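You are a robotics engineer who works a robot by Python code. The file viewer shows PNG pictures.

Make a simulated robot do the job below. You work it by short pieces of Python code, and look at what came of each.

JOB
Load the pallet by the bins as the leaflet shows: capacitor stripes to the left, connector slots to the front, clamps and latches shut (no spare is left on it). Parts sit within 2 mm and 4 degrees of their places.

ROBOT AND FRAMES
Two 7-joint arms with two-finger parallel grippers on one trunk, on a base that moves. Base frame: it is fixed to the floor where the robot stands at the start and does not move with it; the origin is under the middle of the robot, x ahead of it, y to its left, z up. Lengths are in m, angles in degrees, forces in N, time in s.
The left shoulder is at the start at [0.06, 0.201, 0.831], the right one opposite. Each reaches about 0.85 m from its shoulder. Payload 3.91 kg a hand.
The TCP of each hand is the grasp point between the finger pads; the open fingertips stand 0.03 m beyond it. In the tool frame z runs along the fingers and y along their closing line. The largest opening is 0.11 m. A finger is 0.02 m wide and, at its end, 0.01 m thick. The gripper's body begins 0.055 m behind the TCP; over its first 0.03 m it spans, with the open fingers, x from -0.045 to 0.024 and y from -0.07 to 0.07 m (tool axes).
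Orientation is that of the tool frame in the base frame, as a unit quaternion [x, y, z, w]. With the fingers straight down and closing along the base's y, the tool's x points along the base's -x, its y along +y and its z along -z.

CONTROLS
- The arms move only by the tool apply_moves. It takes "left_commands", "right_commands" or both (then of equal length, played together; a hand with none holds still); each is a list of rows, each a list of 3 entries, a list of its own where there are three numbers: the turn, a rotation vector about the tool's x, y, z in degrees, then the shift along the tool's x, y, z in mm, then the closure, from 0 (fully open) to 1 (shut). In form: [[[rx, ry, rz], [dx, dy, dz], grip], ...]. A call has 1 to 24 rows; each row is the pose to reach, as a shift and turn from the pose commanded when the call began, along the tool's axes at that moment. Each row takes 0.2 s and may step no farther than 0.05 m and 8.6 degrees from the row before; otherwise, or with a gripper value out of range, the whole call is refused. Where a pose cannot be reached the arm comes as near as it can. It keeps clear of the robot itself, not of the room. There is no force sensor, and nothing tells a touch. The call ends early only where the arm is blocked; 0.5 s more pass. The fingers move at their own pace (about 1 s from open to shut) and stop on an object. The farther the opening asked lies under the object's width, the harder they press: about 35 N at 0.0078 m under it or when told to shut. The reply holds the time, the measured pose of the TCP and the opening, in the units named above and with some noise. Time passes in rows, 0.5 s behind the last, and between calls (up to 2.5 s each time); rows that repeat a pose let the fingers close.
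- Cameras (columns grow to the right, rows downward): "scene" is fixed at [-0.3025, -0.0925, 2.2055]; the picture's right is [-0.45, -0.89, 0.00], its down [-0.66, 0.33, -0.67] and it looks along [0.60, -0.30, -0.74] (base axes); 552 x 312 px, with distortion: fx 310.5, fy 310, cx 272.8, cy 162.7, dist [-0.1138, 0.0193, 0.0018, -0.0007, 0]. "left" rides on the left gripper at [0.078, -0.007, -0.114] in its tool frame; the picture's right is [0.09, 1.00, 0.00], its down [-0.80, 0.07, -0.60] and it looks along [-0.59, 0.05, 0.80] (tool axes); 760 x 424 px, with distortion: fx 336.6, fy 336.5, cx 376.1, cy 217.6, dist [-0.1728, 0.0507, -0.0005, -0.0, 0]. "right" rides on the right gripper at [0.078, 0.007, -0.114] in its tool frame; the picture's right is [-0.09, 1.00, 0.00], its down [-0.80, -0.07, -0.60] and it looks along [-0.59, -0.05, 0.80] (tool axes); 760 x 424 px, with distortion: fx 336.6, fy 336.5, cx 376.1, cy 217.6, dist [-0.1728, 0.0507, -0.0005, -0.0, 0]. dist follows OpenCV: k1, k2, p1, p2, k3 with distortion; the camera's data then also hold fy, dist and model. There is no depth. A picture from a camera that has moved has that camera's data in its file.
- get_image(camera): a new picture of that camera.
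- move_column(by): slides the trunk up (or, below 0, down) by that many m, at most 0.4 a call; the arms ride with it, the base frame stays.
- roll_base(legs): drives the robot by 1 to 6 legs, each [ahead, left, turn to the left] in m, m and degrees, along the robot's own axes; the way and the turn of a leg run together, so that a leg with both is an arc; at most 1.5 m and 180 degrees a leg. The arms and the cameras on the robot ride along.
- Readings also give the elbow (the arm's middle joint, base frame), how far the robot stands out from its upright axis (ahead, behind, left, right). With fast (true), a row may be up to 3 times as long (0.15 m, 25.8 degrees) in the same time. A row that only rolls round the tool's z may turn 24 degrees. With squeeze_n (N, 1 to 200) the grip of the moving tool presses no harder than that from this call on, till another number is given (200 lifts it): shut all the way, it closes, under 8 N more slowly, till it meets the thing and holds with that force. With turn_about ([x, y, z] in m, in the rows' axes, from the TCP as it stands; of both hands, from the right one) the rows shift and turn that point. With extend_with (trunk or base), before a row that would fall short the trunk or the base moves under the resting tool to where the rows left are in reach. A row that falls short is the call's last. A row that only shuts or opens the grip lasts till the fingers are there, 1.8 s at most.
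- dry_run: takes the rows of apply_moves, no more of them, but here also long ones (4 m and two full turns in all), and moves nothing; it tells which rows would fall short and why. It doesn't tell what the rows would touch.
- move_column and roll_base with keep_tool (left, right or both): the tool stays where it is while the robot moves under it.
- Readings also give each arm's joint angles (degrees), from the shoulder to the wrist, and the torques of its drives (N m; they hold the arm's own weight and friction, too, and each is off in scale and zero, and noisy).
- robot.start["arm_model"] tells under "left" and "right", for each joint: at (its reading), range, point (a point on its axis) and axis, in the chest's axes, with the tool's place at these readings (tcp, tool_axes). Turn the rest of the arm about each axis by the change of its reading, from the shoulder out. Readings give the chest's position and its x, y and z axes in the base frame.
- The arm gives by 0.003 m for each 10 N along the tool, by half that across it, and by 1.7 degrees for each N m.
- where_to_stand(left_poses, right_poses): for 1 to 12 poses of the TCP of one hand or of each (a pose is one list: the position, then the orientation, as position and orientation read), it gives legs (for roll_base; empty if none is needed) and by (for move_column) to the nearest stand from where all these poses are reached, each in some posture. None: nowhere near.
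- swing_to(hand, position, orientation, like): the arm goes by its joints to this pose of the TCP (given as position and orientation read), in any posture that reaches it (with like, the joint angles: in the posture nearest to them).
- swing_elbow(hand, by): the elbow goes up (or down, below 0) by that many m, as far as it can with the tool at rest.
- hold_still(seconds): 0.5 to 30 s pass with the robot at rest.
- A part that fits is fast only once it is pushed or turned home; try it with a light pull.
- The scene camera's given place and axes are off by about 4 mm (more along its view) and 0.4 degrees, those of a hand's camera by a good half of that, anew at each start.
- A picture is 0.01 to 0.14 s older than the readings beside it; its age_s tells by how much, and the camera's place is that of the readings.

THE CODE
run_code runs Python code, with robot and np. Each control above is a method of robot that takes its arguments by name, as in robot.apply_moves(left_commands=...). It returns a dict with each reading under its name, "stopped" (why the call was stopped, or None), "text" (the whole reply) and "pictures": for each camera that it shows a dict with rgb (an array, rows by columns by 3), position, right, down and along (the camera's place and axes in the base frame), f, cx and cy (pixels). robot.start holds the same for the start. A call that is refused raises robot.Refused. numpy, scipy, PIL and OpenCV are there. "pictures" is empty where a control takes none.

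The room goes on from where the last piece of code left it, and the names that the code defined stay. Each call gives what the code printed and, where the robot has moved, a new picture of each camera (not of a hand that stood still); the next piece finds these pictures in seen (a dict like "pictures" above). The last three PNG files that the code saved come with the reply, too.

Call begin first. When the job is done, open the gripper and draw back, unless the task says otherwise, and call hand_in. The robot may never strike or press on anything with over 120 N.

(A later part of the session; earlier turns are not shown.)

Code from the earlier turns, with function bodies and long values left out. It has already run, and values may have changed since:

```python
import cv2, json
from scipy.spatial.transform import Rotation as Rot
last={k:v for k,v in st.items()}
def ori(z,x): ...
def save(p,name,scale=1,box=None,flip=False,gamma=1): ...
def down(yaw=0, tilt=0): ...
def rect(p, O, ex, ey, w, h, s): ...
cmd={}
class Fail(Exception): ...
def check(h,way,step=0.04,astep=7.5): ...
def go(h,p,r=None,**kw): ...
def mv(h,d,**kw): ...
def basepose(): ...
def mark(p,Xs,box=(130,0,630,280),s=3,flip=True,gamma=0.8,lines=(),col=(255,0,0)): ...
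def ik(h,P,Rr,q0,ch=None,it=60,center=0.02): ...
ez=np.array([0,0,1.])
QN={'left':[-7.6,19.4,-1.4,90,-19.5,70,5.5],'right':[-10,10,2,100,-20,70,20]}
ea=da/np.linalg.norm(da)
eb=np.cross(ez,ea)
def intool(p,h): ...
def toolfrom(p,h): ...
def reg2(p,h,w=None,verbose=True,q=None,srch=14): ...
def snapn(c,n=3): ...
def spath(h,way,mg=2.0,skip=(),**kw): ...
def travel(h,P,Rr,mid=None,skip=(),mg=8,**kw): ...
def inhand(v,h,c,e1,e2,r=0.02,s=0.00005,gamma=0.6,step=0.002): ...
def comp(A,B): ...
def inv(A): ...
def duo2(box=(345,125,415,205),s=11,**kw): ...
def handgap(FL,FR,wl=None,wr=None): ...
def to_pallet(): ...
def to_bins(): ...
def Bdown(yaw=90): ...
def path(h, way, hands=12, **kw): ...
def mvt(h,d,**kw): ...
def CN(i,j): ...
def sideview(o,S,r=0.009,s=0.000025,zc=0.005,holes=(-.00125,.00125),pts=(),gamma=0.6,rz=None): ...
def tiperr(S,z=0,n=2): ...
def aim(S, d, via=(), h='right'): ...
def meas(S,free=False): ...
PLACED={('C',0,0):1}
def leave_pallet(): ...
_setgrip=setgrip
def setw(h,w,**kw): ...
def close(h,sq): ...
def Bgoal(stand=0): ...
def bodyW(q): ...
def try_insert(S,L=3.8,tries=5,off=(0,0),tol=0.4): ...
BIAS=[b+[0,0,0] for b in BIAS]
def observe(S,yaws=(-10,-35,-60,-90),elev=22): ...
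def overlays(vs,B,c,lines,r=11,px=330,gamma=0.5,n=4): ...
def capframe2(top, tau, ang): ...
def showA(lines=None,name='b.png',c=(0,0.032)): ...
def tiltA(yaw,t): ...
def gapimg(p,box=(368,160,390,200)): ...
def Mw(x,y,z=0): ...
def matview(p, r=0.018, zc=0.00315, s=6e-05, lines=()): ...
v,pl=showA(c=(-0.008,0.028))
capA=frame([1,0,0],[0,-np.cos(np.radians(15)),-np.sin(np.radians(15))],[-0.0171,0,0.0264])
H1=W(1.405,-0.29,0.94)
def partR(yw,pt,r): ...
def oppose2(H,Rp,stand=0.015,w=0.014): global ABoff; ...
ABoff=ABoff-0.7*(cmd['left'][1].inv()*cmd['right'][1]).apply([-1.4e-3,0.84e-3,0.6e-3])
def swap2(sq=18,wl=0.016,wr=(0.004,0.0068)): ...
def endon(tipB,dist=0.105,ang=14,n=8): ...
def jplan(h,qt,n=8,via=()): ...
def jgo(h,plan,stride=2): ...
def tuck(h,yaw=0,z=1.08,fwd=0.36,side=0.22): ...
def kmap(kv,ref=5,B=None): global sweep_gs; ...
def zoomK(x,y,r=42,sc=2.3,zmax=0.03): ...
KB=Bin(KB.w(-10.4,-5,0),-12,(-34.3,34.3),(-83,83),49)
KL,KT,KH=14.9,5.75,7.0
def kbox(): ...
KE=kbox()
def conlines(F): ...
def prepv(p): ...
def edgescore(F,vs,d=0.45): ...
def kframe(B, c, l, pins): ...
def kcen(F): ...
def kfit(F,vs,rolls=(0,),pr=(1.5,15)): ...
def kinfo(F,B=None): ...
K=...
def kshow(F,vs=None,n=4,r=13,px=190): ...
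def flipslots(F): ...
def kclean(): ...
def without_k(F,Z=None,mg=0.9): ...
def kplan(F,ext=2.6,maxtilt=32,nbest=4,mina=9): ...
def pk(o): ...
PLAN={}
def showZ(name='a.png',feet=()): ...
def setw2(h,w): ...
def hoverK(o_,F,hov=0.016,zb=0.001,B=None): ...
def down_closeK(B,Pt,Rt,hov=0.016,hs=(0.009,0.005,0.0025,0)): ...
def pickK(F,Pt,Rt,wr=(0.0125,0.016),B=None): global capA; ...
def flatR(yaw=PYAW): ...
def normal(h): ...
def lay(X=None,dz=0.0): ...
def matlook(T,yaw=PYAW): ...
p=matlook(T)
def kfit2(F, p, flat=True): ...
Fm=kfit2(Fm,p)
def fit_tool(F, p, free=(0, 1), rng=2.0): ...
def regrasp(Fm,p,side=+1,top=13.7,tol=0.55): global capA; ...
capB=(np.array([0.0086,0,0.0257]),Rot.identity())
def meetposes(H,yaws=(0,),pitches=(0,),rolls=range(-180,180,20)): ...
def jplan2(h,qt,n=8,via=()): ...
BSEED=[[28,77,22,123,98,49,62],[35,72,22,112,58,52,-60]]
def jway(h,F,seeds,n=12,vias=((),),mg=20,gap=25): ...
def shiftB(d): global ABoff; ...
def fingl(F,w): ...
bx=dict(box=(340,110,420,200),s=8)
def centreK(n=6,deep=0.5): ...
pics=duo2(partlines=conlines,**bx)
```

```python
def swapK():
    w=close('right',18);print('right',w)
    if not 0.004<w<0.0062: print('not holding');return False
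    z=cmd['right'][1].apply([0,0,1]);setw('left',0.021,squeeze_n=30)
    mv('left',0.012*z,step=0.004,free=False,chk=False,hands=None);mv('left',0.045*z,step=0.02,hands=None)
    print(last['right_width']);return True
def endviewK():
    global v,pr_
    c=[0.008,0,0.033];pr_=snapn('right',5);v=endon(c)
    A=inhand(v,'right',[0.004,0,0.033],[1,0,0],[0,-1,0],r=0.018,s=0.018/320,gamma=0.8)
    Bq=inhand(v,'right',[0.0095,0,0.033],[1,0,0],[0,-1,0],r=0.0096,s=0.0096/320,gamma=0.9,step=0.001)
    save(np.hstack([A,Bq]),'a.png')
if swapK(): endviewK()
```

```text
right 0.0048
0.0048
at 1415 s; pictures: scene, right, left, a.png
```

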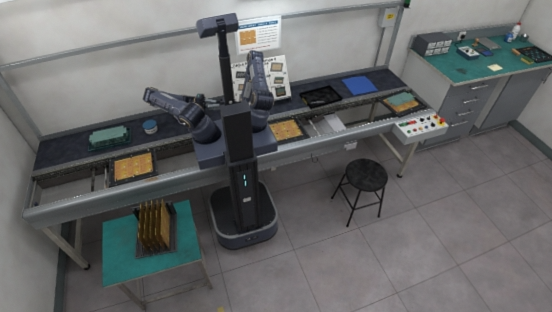

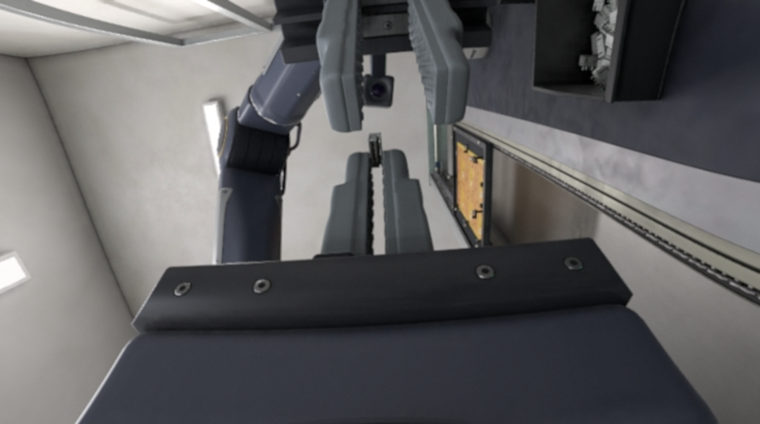

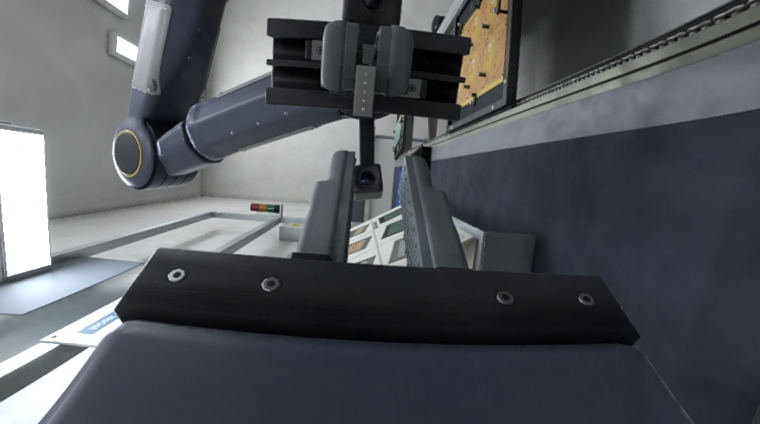

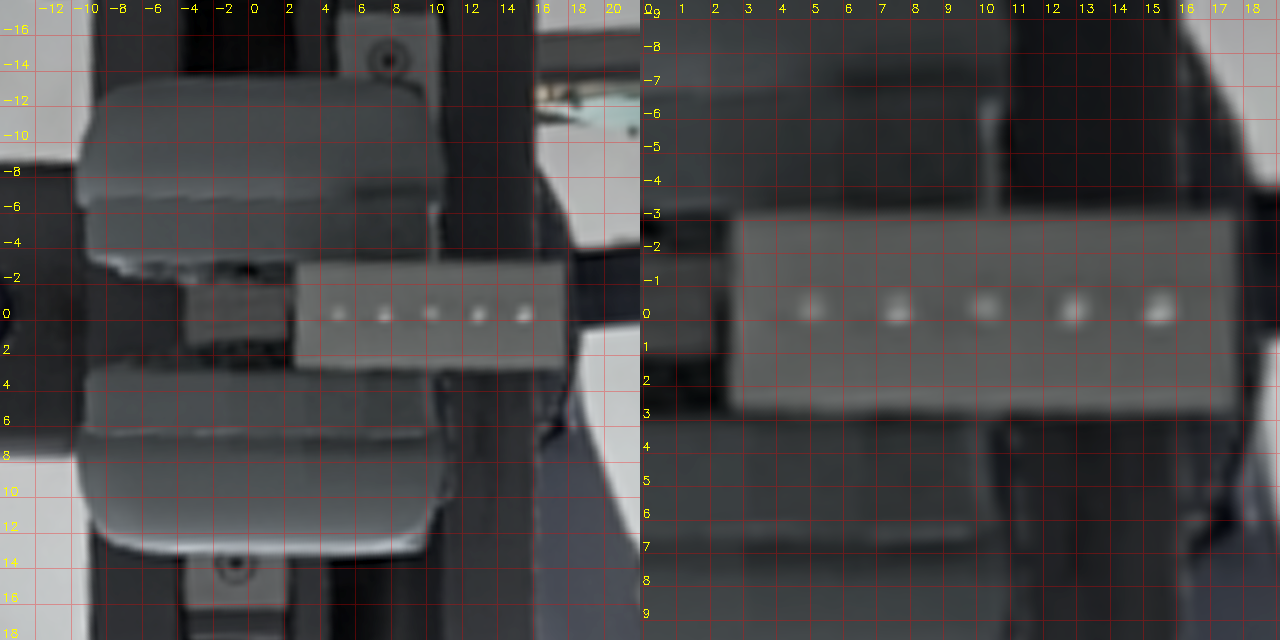

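```python
def conlines(F):
    L=[np.array([a,b]) for a,b,_ in KE]+[np.array([(x,0,KH),(x,0,KH+3.4)]) for x in(-5,-2.5,0,2.5,5)]+[np.array([(x,KT/2,0),(x,KT/2,3.5)]) for x in(-5,5)]
    return [F[0]+F[1].apply(l*1e-3) for l in L]
_tuck=tuck
def tuck(h,yaw=0,z=1.08,fwd=0.36,side=0.22):
    b,hd=basepose();P=b+Rot.from_euler('z',hd,degrees=True).apply([fwd,side if h=='left' else -side,z]);Rr=down(hd+yaw,0)
    try: jway(h,(P,Rr),[np.array(QN[h])+[0,0,0,0,0,0,yaw if h=='left' else -yaw]],n=14)
    except Fail as e: print('tuck',str(e)[:150])
    if not normal(h) or np.linalg.norm(cmd[h][0]-P)>0.002: _tuck(h,yaw,z,fwd,side)
def leave_handover():
    mvt('left',[0,0,-70],step=0.03);tuck('left');P,Rr=cmd['right'];path('right',[(P+[0,0,0.04]-0.02*eb,Rr)]);tuck('right',90)
leadB=np.array([0.00975,-0.0001,0.0364]);RcB=Rot.identity();RI=Bdown(90)
def hover_site(S,h0=25,zs=(16,12,10)):
    global BIAS
    P=S+h0*1e-3*ez-RI.apply(leadB);travel('right',P+[0,0,0.05],RI);spath('right',[(P,RI)],step=0.02)
    e,Rm,q=tiperr(S);er=RI*Rm.inv();print('arrive',e.round(2),er.as_rotvec(degrees=True).round(2),q['nreg'])
    p0,r0=cmd['right'];r1=er*r0;go('right',p0+r0.apply(leadB)-r1.apply(leadB),r1,free=False,chk=False)
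    BIAS=[];e,Rm,q=meas(S,True)
    for z in zs:
        aim(S,[0,0,z]);e,Rm,q=meas(S,True);print(e.round(2),(Rm*RI.inv()).as_rotvec(degrees=True).round(2),q['nreg'])
    return q
def partB(): return leadB-RcB.apply([0,0,(KH+3.4)*1e-3]),RcB
def sideK(o,S,q=None,zc=0.008,r=0.013,s=0.00004,gamma=0.9,F=None):
    if q is not None: F=comp(toolfrom(q,'right'),partB())
    d=S-o['position'];d[2]=0;d/=np.linalg.norm(d);e1=np.cross(d,ez);n=int(2*r/s)
    a=sideview(o,S,r=r,s=s,zc=zc,holes=(-.005,-.0025,0,.0025,.005),gamma=gamma)
    if F is not None:
        for L in conlines(F):
            dd=L-o['position'];Y=o['position']+dd*(((S-o['position'])@d)/(dd@d))[:,None]-(S+zc*ez)
            cv2.polylines(a,[((np.c_[Y@e1,-Y[:,2]]/s+(n-1)/2)*16).astype(np.int32)],False,(255,0,0),1,cv2.LINE_AA,4)
    return a
S=CN(0,0)
leave_handover();print(last['right_width'],last['right_joint angles']);to_pallet()
q=hover_site(S);print(observe(S+0.004*ez))
e,Rm,q=meas(S);o=reg2(snapn('left',6),'left');save(np.hstack([sideK(o,S,q,zc=0.011),sideK(o,S,zc=0.011)]),'a.png')
```

```text
tuck [(77, 22)]
0.0048 [-8.8, 8.3, -1.8, 118.0, -23.7, 58.5, -69.4]
arrive [ 0.83  0.43 24.89] [0.07 0.05 0.33] 87
[ 0.22  1.56 15.52] [-0.11 -0.05  0.17] 80
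[ 0.11 -0.1  11.58] [-0.14 -0.01  0.18] 79
[-0.51  0.85  9.64] [-0.1   0.04  0.2 ] 79
-10 ['left hand would fall short: row 7, 8, 9 (row 7: the arm would meet the other arm; short by 0.018 m and 0.0 deg', 'left hand would fall short: row 7, 8, 9, 10 (row 7: the arm would meet the other arm
(np.int64(-35), np.float64(0.21500000000000005))
reg2 left 69 [ 0.6 -0.7 -0.3  0.9  0.2 -0.3] 0.14
at 1450 s; pictures: scene, right, left, a.png
```

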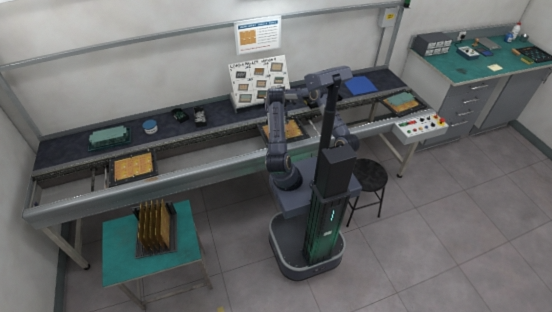

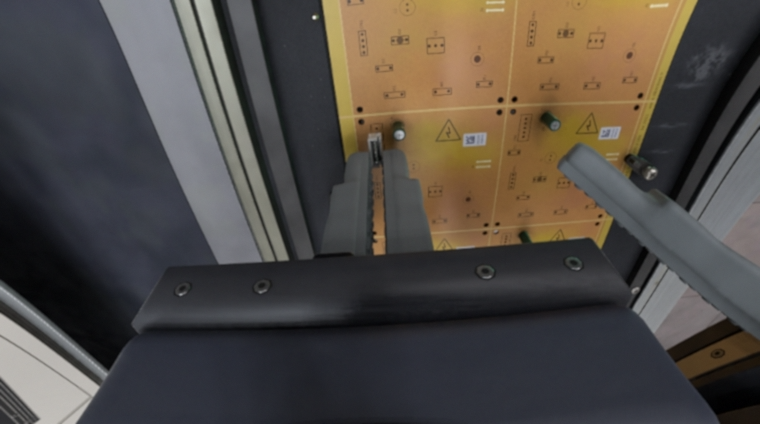

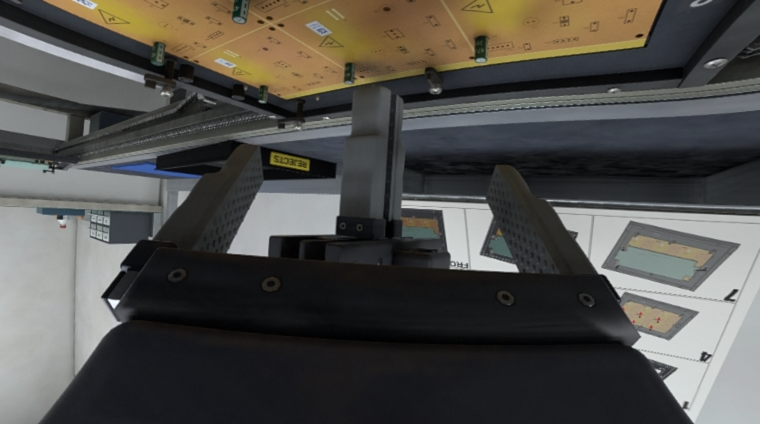

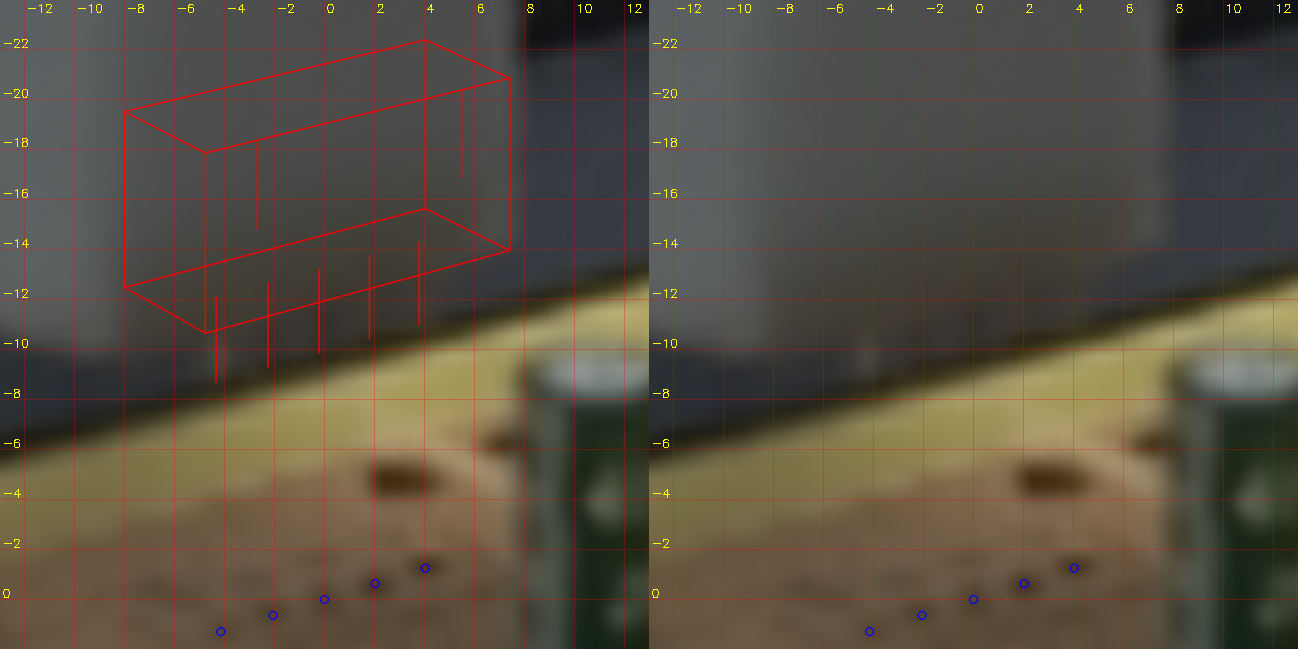

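```python
pr=snapn('right',6)
F,x,s=fit_tool(partB(),pr,free=(2,1),rng=1.5);print(x,s)
F2,x2,s2=fit_tool(partB(),pr_,free=(2,1),rng=1.5);print(x2,s2)
bb=dict(box=(358,122,394,176),s=14,gamma=0.8,flip=False)
save(np.hstack([mark(intool(pr,'right'),[],lines=conlines(partB()),**bb),mark(intool(pr,'right'),[],**bb),mark(intool(pr_,'right'),[],lines=conlines(partB()),**bb)]),'a.png')
```

```text
[-0.9182  0.2289 -0.0569] 0.840053939819336
[-0.2713 -0.393   0.3652] 0.8218540918259394
at 1450 s; pictures: a.png
```

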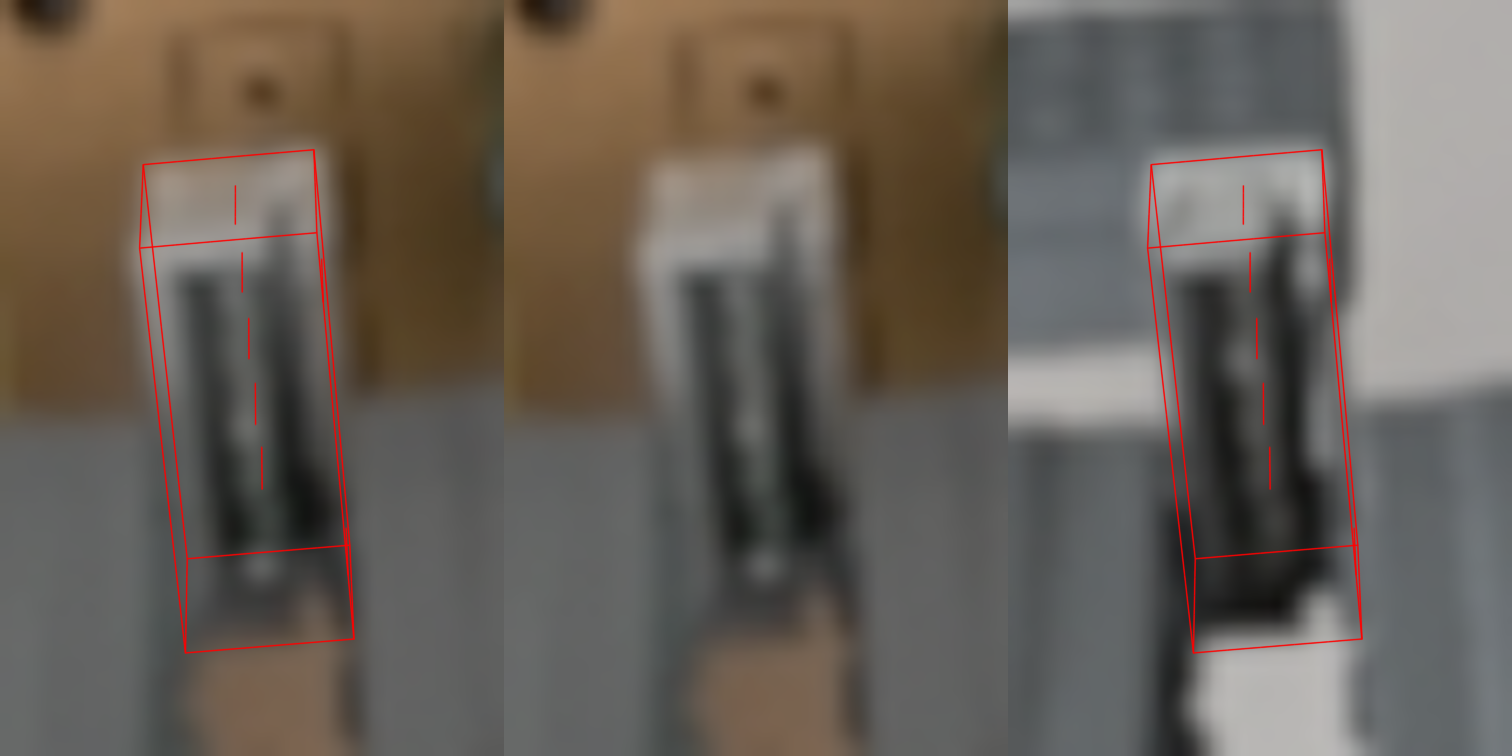

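```python
for z in(6,3.5): aim(S,[-0.3,0,z]);e,Rm,q=meas(S,True);print(e.round(2))
e,q=try_insert(S,L=3.4,tries=6)
o=reg2(snapn('left',5),'left');save(np.hstack([sideK(o,S,q,zc=0.005),mark(q,[],box=(345,110,425,191),s=8,flip=False)[:650,:]][:1]),'a.png')
save(mark(q,[],box=(345,110,425,191),s=8,flip=False),'b.png')
```

```text
[-0.06  0.94  5.28]
[0.15 0.16 2.92]
hover [0.27 0.03 1.13] down [ 0.42 -0.24  0.1 ] [-0.04 -0.02  0.17]
hover [-0.13 -0.36  0.58] down [ 0.17 -0.48  0.16] [-0.01 -0.07  0.19]
hover [ 0.25 -0.28  1.73] down [ 0.33 -0.66  0.09] [-0.01 -0.02  0.19]
hover [-0.13 -0.18  0.85] down [ 0.15 -0.57  0.13] [-0.01 -0.05  0.19]
hover [-0.23 -0.18  1.79] down [ 0.5   0.47 -0.03] [-0.03 -0.02  0.19]
hover [-0.12  0.33  1.12] down [-0.38  0.16 -0.68] [-0.05 -0.02  0.17]
reg2 left 70 [ 1.5 -1.1 -0.   0.7  1.2 -1.5] 0.2
at 1467 s; pictures: scene, right, a.png, b.png
```

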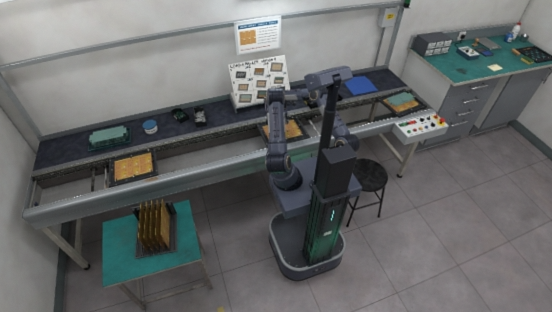

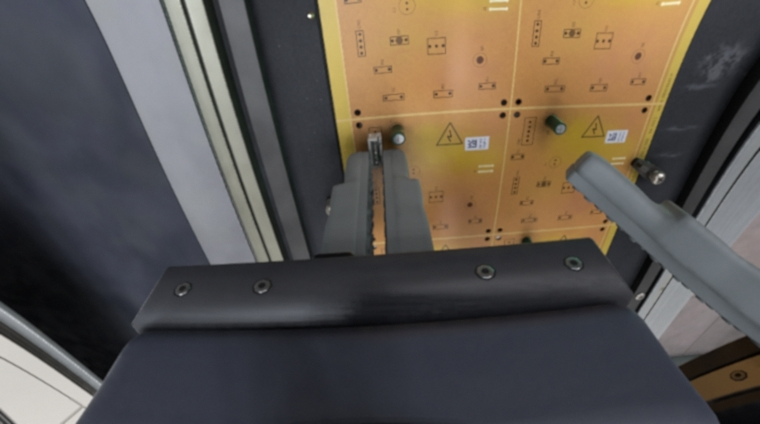

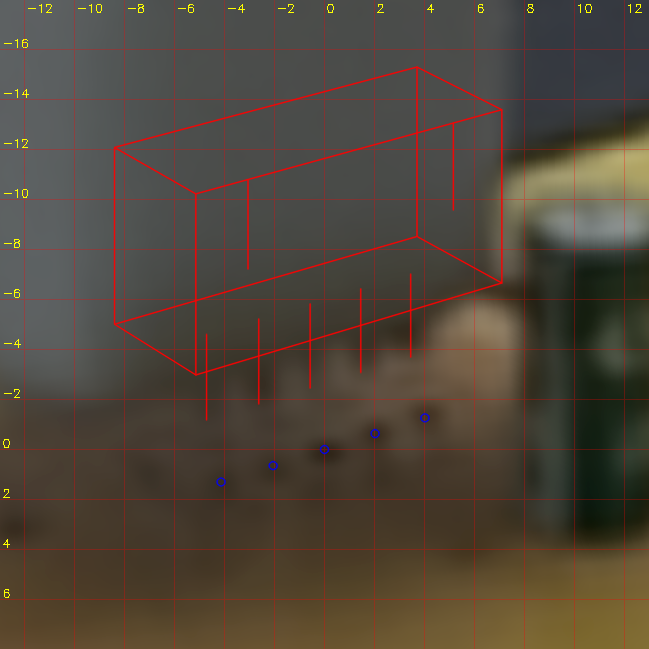

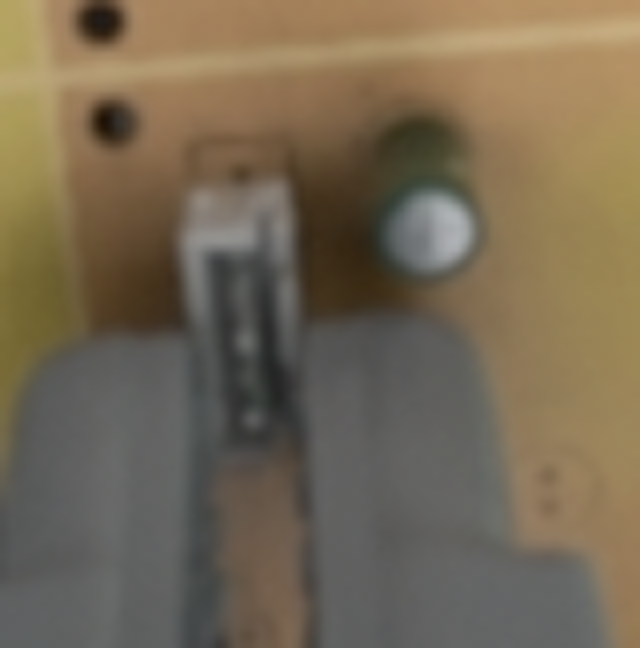

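```python
def try_insert(S,L=3.4,tries=8,off=(0,0),tol=0.4,z0=0.1):
    o=np.array([*off,0.])
    for t in range(tries):
        for k in range(5):
            aim(S,o+[0,0,1.4],via=[o+[0,0,3.5]]);e,Rm,q=meas(S,True)
            if np.hypot(*(e-o)[:2])<tol and e[2]>z0+0.1: break
        aim(S,o+[0,0,z0-1.5]);e,Rm,q=meas(S);print('down',e.round(2),(Rm*RI.inv()).as_rotvec(degrees=True).round(2))
        if e[2]<z0-0.45:
            aim(S,o+[0,0,z0-2.8]);e,Rm,q=meas(S);print('   on',e.round(2))
            if e[2]<z0-1.5:
                aim(S,o+[0,0,z0-L-1.4]);e,Rm,q=meas(S);print('   seat',e.round(2),(Rm*RI.inv()).as_rotvec(degrees=True).round(2));return e,q
    aim(S,o+[0,0,2]);e,Rm,q=meas(S);return None,q
e,q=try_insert(S,off=(-0.3,0.1))
o=reg2(snapn('left',5),'left');save(sideK(o,S,q,zc=0.005),'a.png')
save(mark(q,[],box=(345,110,425,191),s=7,flip=False),'b.png')
```

```text
down [-0.34 -0.26  0.16] [-0.03 -0.02  0.14]
down [-0.3  -0.29  0.11] [-0.03 -0.02  0.14]
down [-0.52  0.23  0.07] [-0.08 -0.05  0.12]
down [-0.56 -0.24  0.07] [-0.07  0.02  0.15]
down [ 0.22 -0.03 -1.03] [-0.01 -0.05  0.15]
   on [-0.13 -0.13 -2.05]
   seat [-0.34 -0.09 -3.32] [-0.05  0.    0.11]
reg2 left 66 [ 1.6 -1.1 -0.1  0.6  1.4 -2.2] 0.21
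at 1484 s; pictures: scene, right, a.png, b.png
```

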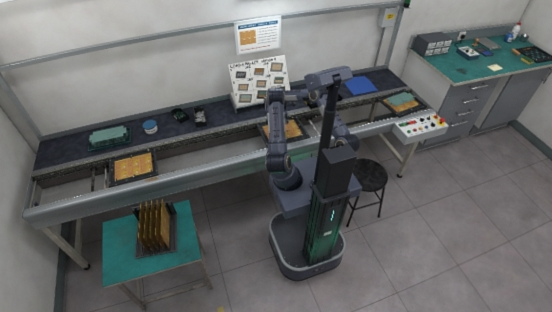

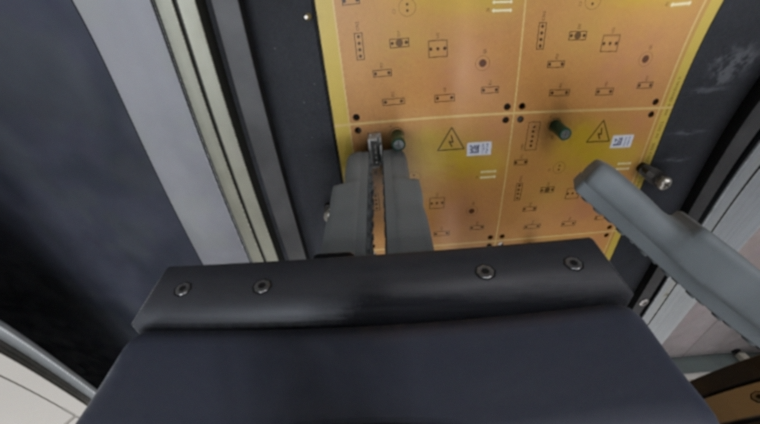

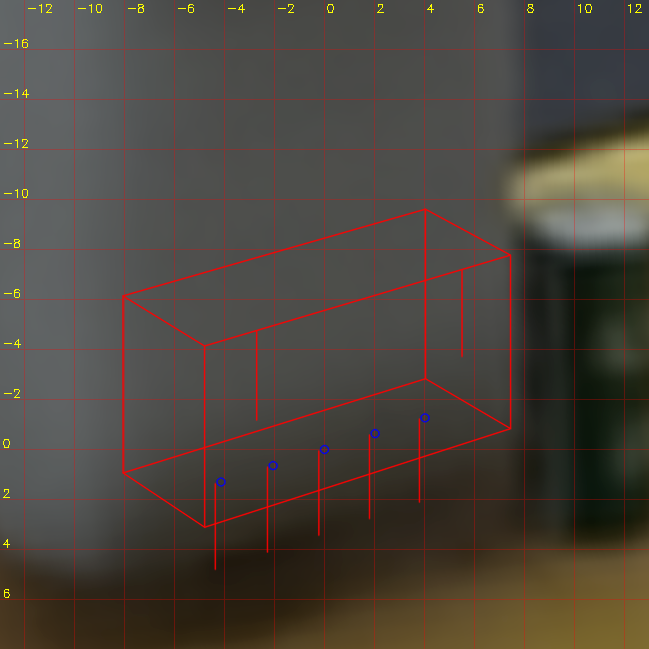

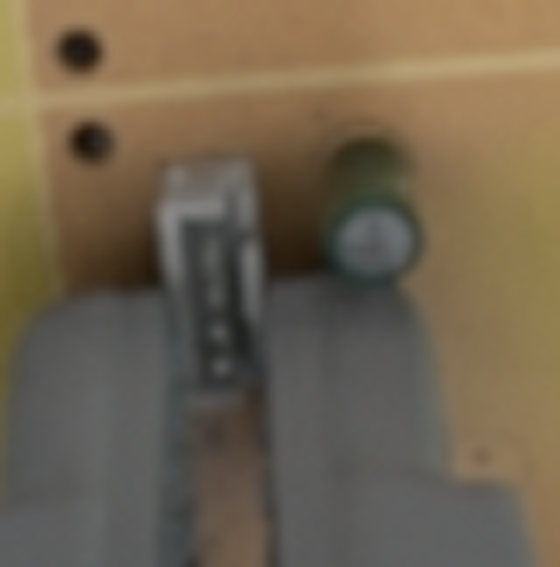

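```python
def releaseK(S):
    print(_setgrip('right',w=0.0095));aim(S,[-1,0,30],via=[[-0.6,0,-1],[-0.8,0,4],[-1,0,12]])
    o=reg2(snapn('left',5),'left');e,Rm,q=meas(S)
    F=(S+KH*1e-3*ez,ori(-ez,ea))
    A=sideK(o,S,F=F,zc=0.005,s=0.00006,r=0.015);n=A.shape[0]
    Bq=overlays([q],KB,KB.c(S+0.004*ez),conlines(F),r=15,px=n,gamma=0.8,n=1)
    return np.hstack([A,sideK(o,S,zc=0.005,s=0.00006,r=0.015),Bq])
save(releaseK(S),'a.png');PLACED[('K',0,0)]=1
```

```text
0.01
reg2 left 70 [ 1.5 -1.2 -0.   0.7  1.1 -2.2] 0.18
at 1486 s; pictures: scene, right, a.png
```

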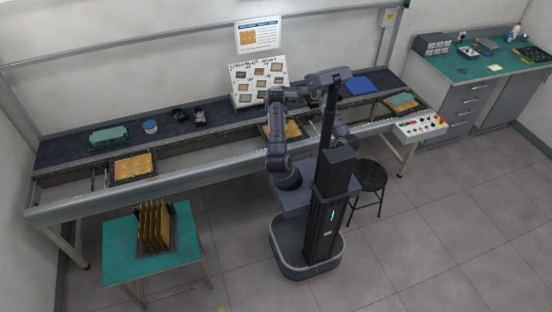

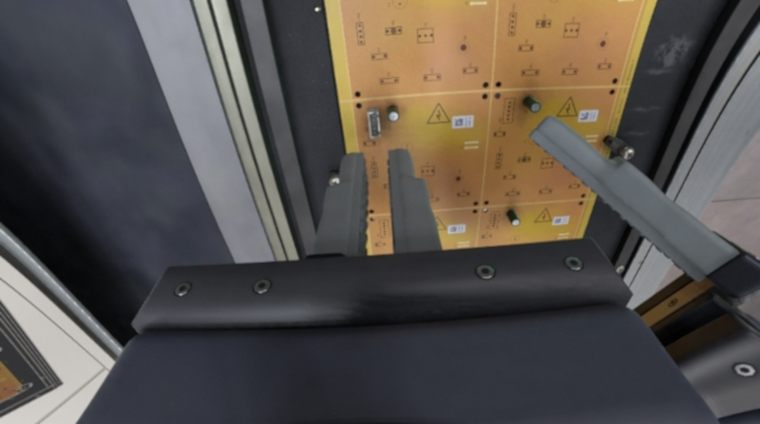

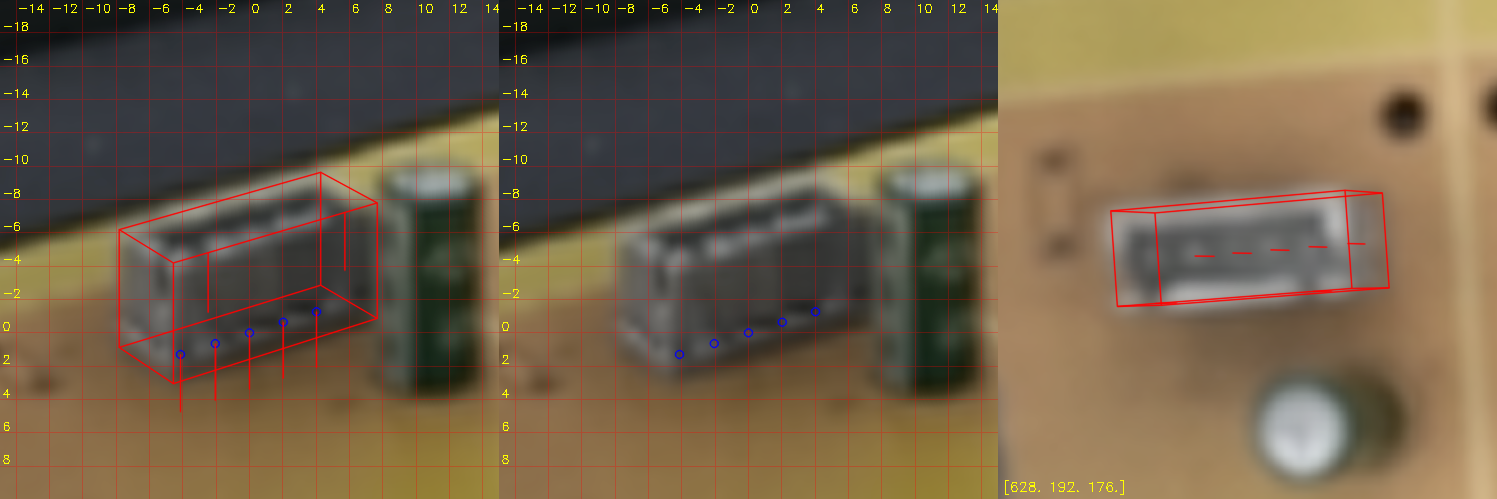

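```python
leave_pallet();to_bins()
KB.Z=without_k(K['K3'])
for k in('K2','s1','s2','K6','p'):
    PLAN[k]=kplan(K[k],maxtilt=33,nbest=6);print(k)
    for o_ in PLAN[k][:4]: print('   ',pk(o_))
```

```text
K2
    {'cost': 8.0, 'ax': 'L', 'w': 17.5, 'area': 13.0, 'dep': -12.7, 'pen': 0.0, 'pen2': 0.6, 'wc': 3.0, 'tilt': 20.0, 'dx': -7.0, 'dz': -1.0, 'yaw': 158.0}
    {'cost': 8.0, 'ax': 'L', 'w': 17.5, 'area': 13.0, 'dep': -12.7, 'pen': 0.0, 'pen2': 0.6, 'wc': 3.0, 'tilt': 20.0, 'dx': 7.0, 'dz': -1.0, 'yaw': -22.0}
    {'cost': 9.5, 'ax': 'L', 'w': 17.5, 'area': 16.5, 'dep': -9.7, 'pen': 0.7, 'pen2': 1.7, 'wc': 6.1, 'tilt': 30.0, 'dx': 8.0, 'dz': 0.0, 'yaw': 159.0}
    {'cost': 9.5, 'ax': 'L', 'w': 17.5, 'area': 16.5, 'dep': -9.7, 'pen': 0.7, 'pen2': 1.7, 'wc': 6.1, 'tilt': 30.0, 'dx': -8.0, 'dz': 0.0, 'yaw': -21.0}
s1
s2
K6
p
at 1503 s; pictures: scene, right, left
```

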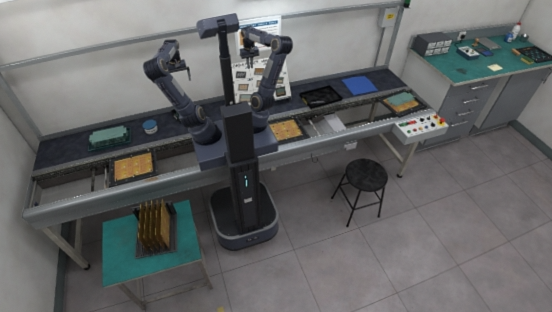

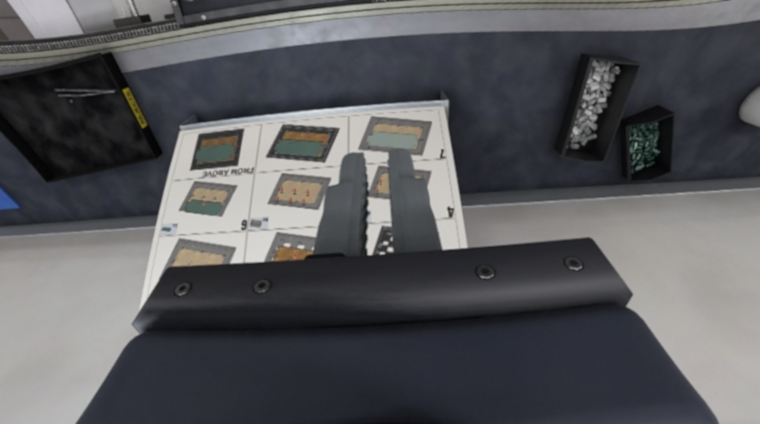

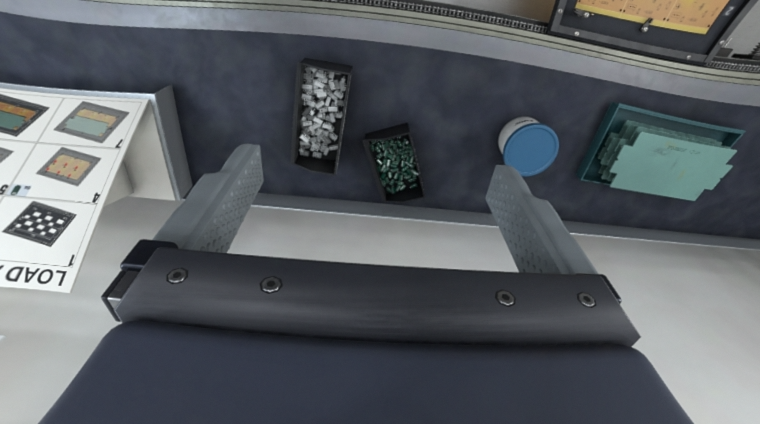

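```python
o_=PLAN['K2'][1];o_['w']=17.8
Pt,Rt,q=hoverK(o_,K['K2']);print(last['left_joint angles'],Rt.apply([0,0,1])@KB.e2)
```

```text
w 0.0181
  servo3 [ 0.11 -0.93  1.27] 109
  servo3 [-0.49 -0.44  0.29] 89
[-9.0, 70.1, -4.3, 74.4, -23.4, 61.1, -0.3] 0.3246053263653836
at 1512 s; pictures: scene, left, a.png
```

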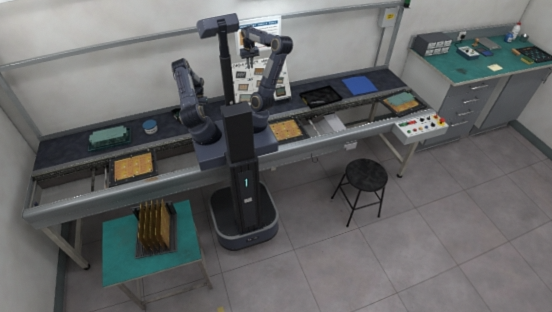

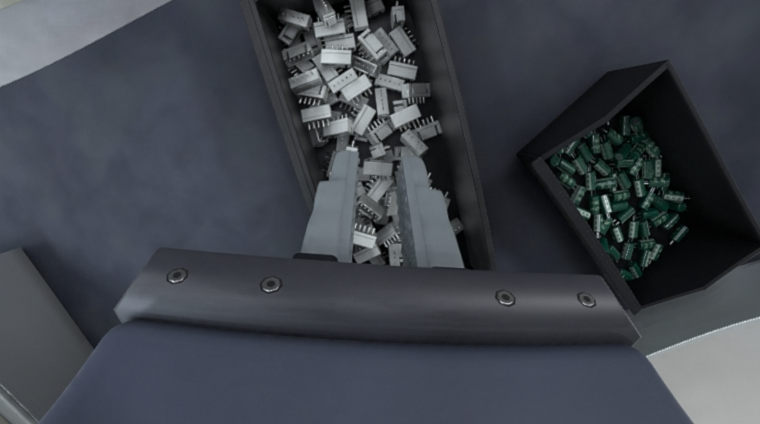

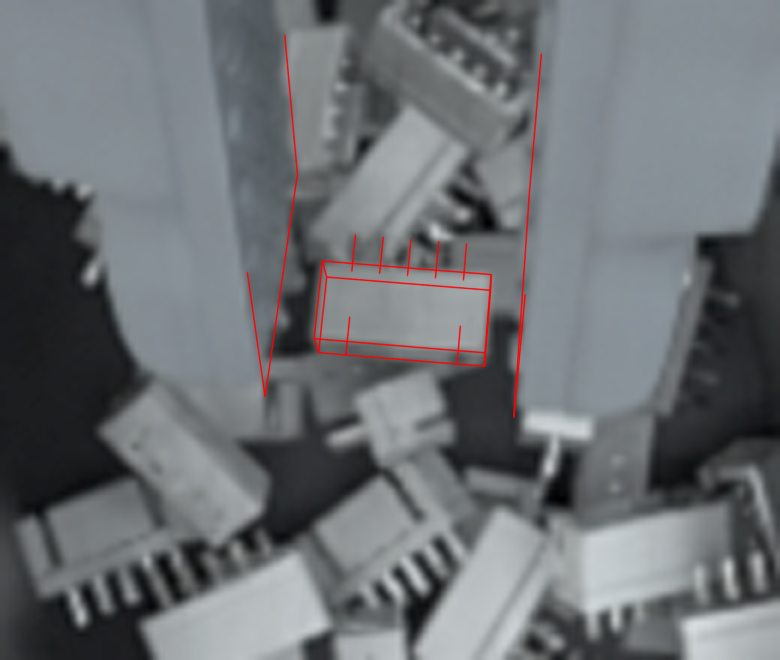

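```python
def stage():
    global Fm,p
    T=lay();Fm=comp((cmd['left'][0]-[0,0,0.012],cmd['left'][1]),capA)
    p=matlook(T);Fm=kfit2(Fm,p)
    save(mark(p,[],box=(340,110,420,180),s=7,gamma=0.8,lines=conlines(Fm)),'b.png')
ok=pickK(K['K2'],Pt,Rt);print(ok,kcen(capA)*1e3)
if ok: stage()
```

```text
servo3 [-0.49 -0.44  0.28] 89
  servo3 [-0.4  -0.45 -0.55] 83
  servo3 [ 0.54 -0.32 -0.95] 80
  servo3 [ 0.31  1.   -1.68] 81
  servo3 [-1.24 -0.34  0.97] 78
w 0.0142
0.0142
True [-6.8809 -0.     31.0219]
{'wall': np.float64(137.13303093509666), 'jar': np.float64(386.0393312334449), 'leaflet': np.float64(60.616233171178536), 'table': np.float64(4.05430571587484), 'CB': np.float64(132.76343093142629), 'KB': np.float64(58.3346476664385)} 0.0142
fit [-0.9  -0.57 -0.22] 0.97
at 1528 s; pictures: scene, left, a.png, b.png
```

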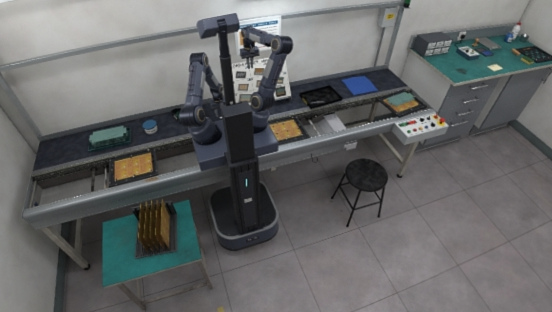

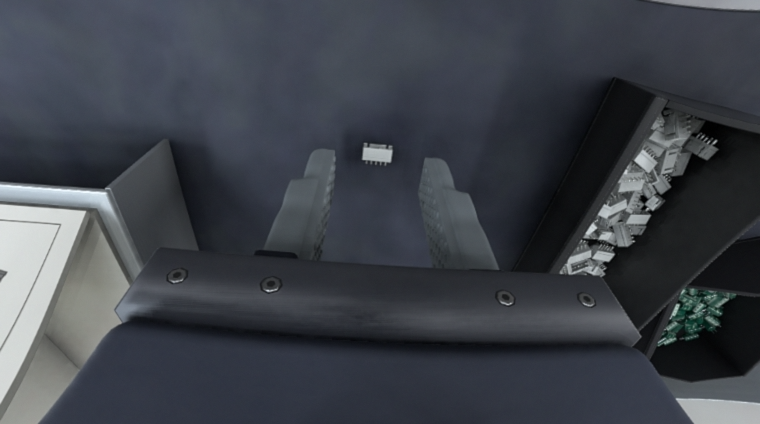

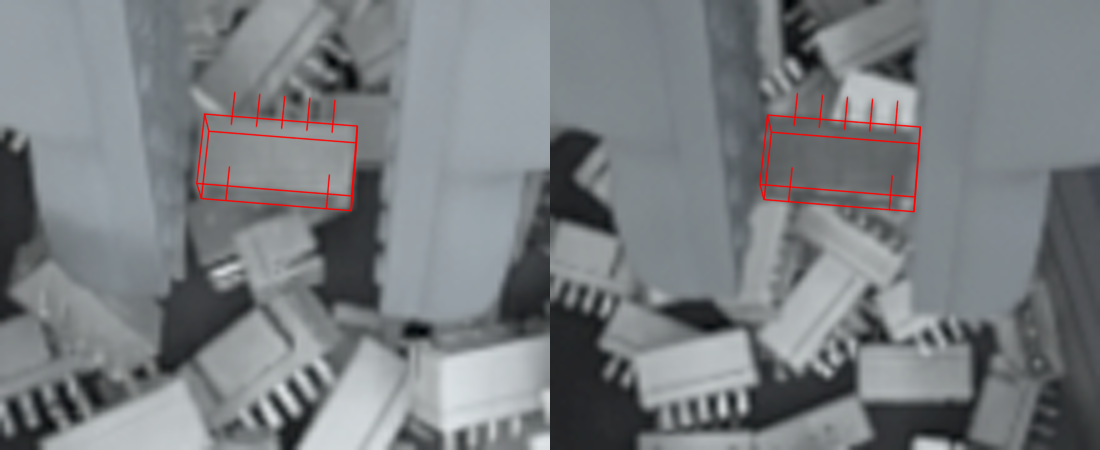

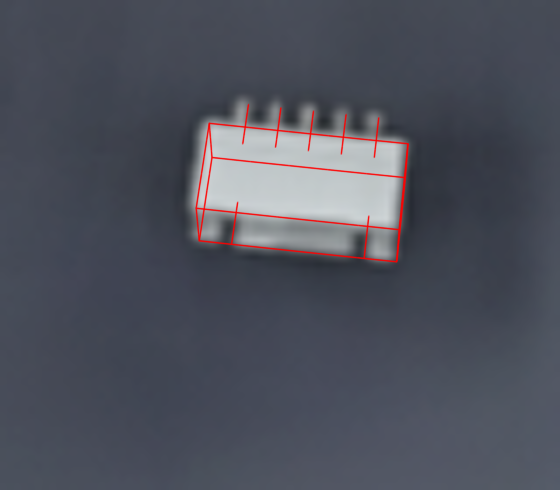

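```python
def edgeB(pl,rows=(118,132)):
    g=pl['rgbf'][rows[0]:rows[1],360:400,0];g=np.array([np.interp(np.arange(40)+(rows[1]-rows[0]-r)*0.085,np.arange(40),g[r]) for r in range(len(g))]).mean(0)
    d=g[4:]-g[:-4];i=int(np.argmax(d[2:-2]))+2;lo,hi=g[i-1],g[i+5];k=i+np.argmax(g[i:i+6]>(lo+hi)/2);return 360+k-1+((lo+hi)/2-g[k-1])/(g[k]-g[k-1]),hi-lo
EREF=edgeB(pics[0]);print(EREF);ABK=ABoff.copy();print(ABK*1e3)
def meetK(roll=-90):
    global ABoff,pics
    mv('left',[0,0,0.08]);FA=comp((H1,partR(-15,0,roll)),inv(capA));travel('left',*FA);ABoff=ABK.copy()
    setw('right',0.013,squeeze_n=30);jway('right',Bgoal(0.05),BSEED);path('right',[Bgoal(0.012)],hands=5,step=0.015)
    path('right',[Bgoal(0.004)],hands=None,step=0.004,free=False,chk=False);path('right',[Bgoal(-0.0005)],hands=None,step=0.002,free=False,chk=False)
    for i in range(6):
        u,c=edgeB(snapn('left',3));x=9.75+(u-EREF[0])/2.5-9.5;F,xf,s=fit_tool((capB[0]+[(x+0.9)*1e-3,0,0],capB[1]),snapn('right',4),rng=1.5);print('x',round(x,2),round(c),'fit',xf.round(2),round(s,2))
        if abs(x)<0.55 and abs(xf[1])<0.5 or i==5 or c<15: break
        shiftB([x*0.65,xf[1]*0.55,0]);path('right',[Bgoal(0.003),Bgoal(-0.0005)],hands=None,step=0.002,free=False,chk=False)
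    pics=duo2(partlines=conlines,box=(340,110,420,200),s=6)
regrasp(Fm,p);import shutil;shutil.copy('a.png','b.png')
meetK()
```

```text
(np.float64(378.8058165140005), np.float64(39.11071428571427))
[-0.6553 -2.4588  0.4447]
off [0.2  0.19 0.02] 0.97
w 0.014 0.014 held [ 0.51 -0.43 -0.04] 0.95
[14.4198  0.     26.675 ]
x 0.94 34 fit [-0.21 -0.26  0.26] 0.74
x -0.03 38 fit [-0.4  -0.63  0.08] 0.73
x -0.53 39 fit [-0.31 -0.67  0.35] 0.74
x 0.43 35 fit [-0.77  0.31  0.36] 0.74
at 1555 s; pictures: scene, right, left, b.png, a.png
```

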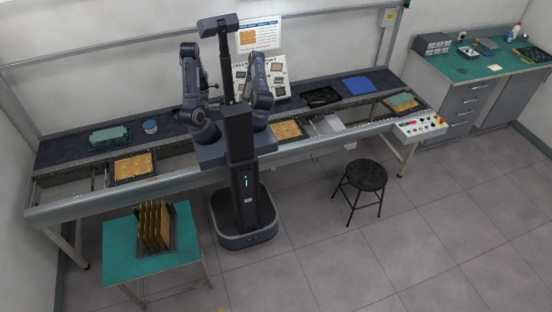

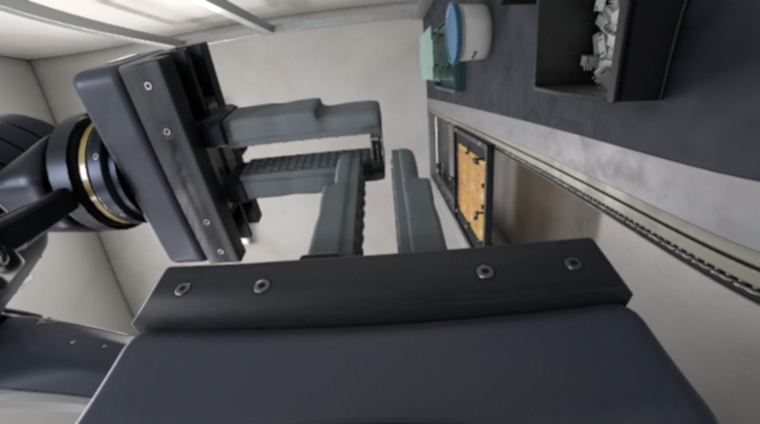

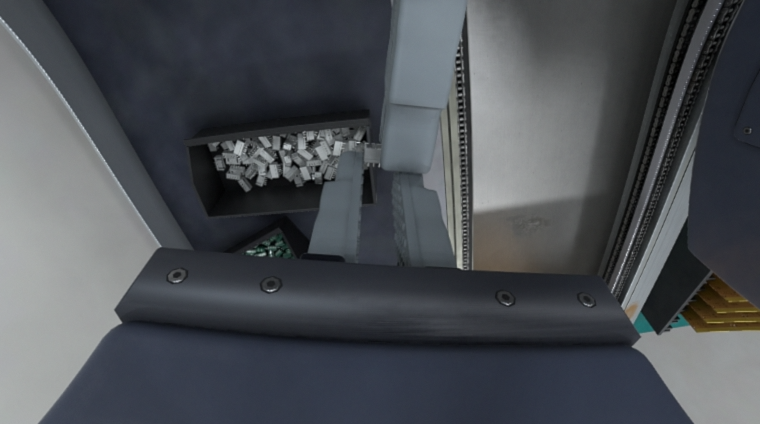

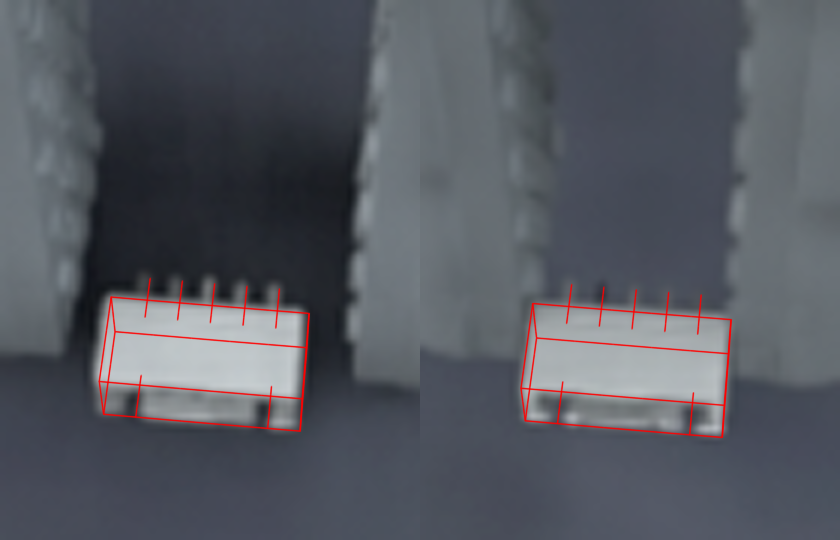

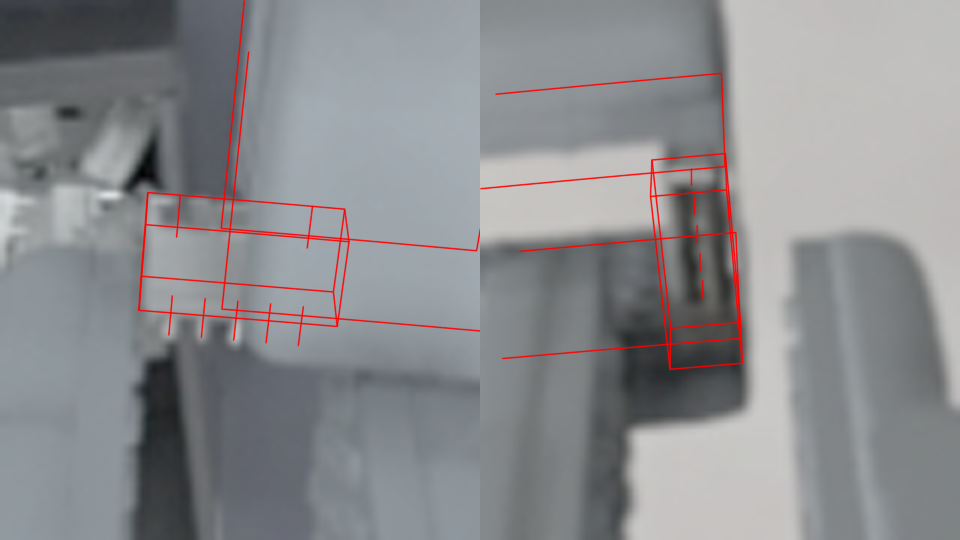

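```python
def endimg():
    P,Rr=cmd['right'];return rect(v,P+Rr.apply([0.004,0,0.033]),Rr.apply([1,0,0]),Rr.apply([0,-1,0]),721,721,0.00005)
if swapK(): endviewK();END2=endimg()
```

```text
right 0.005
0.005
at 1565 s; pictures: scene, right, left, a.png
```

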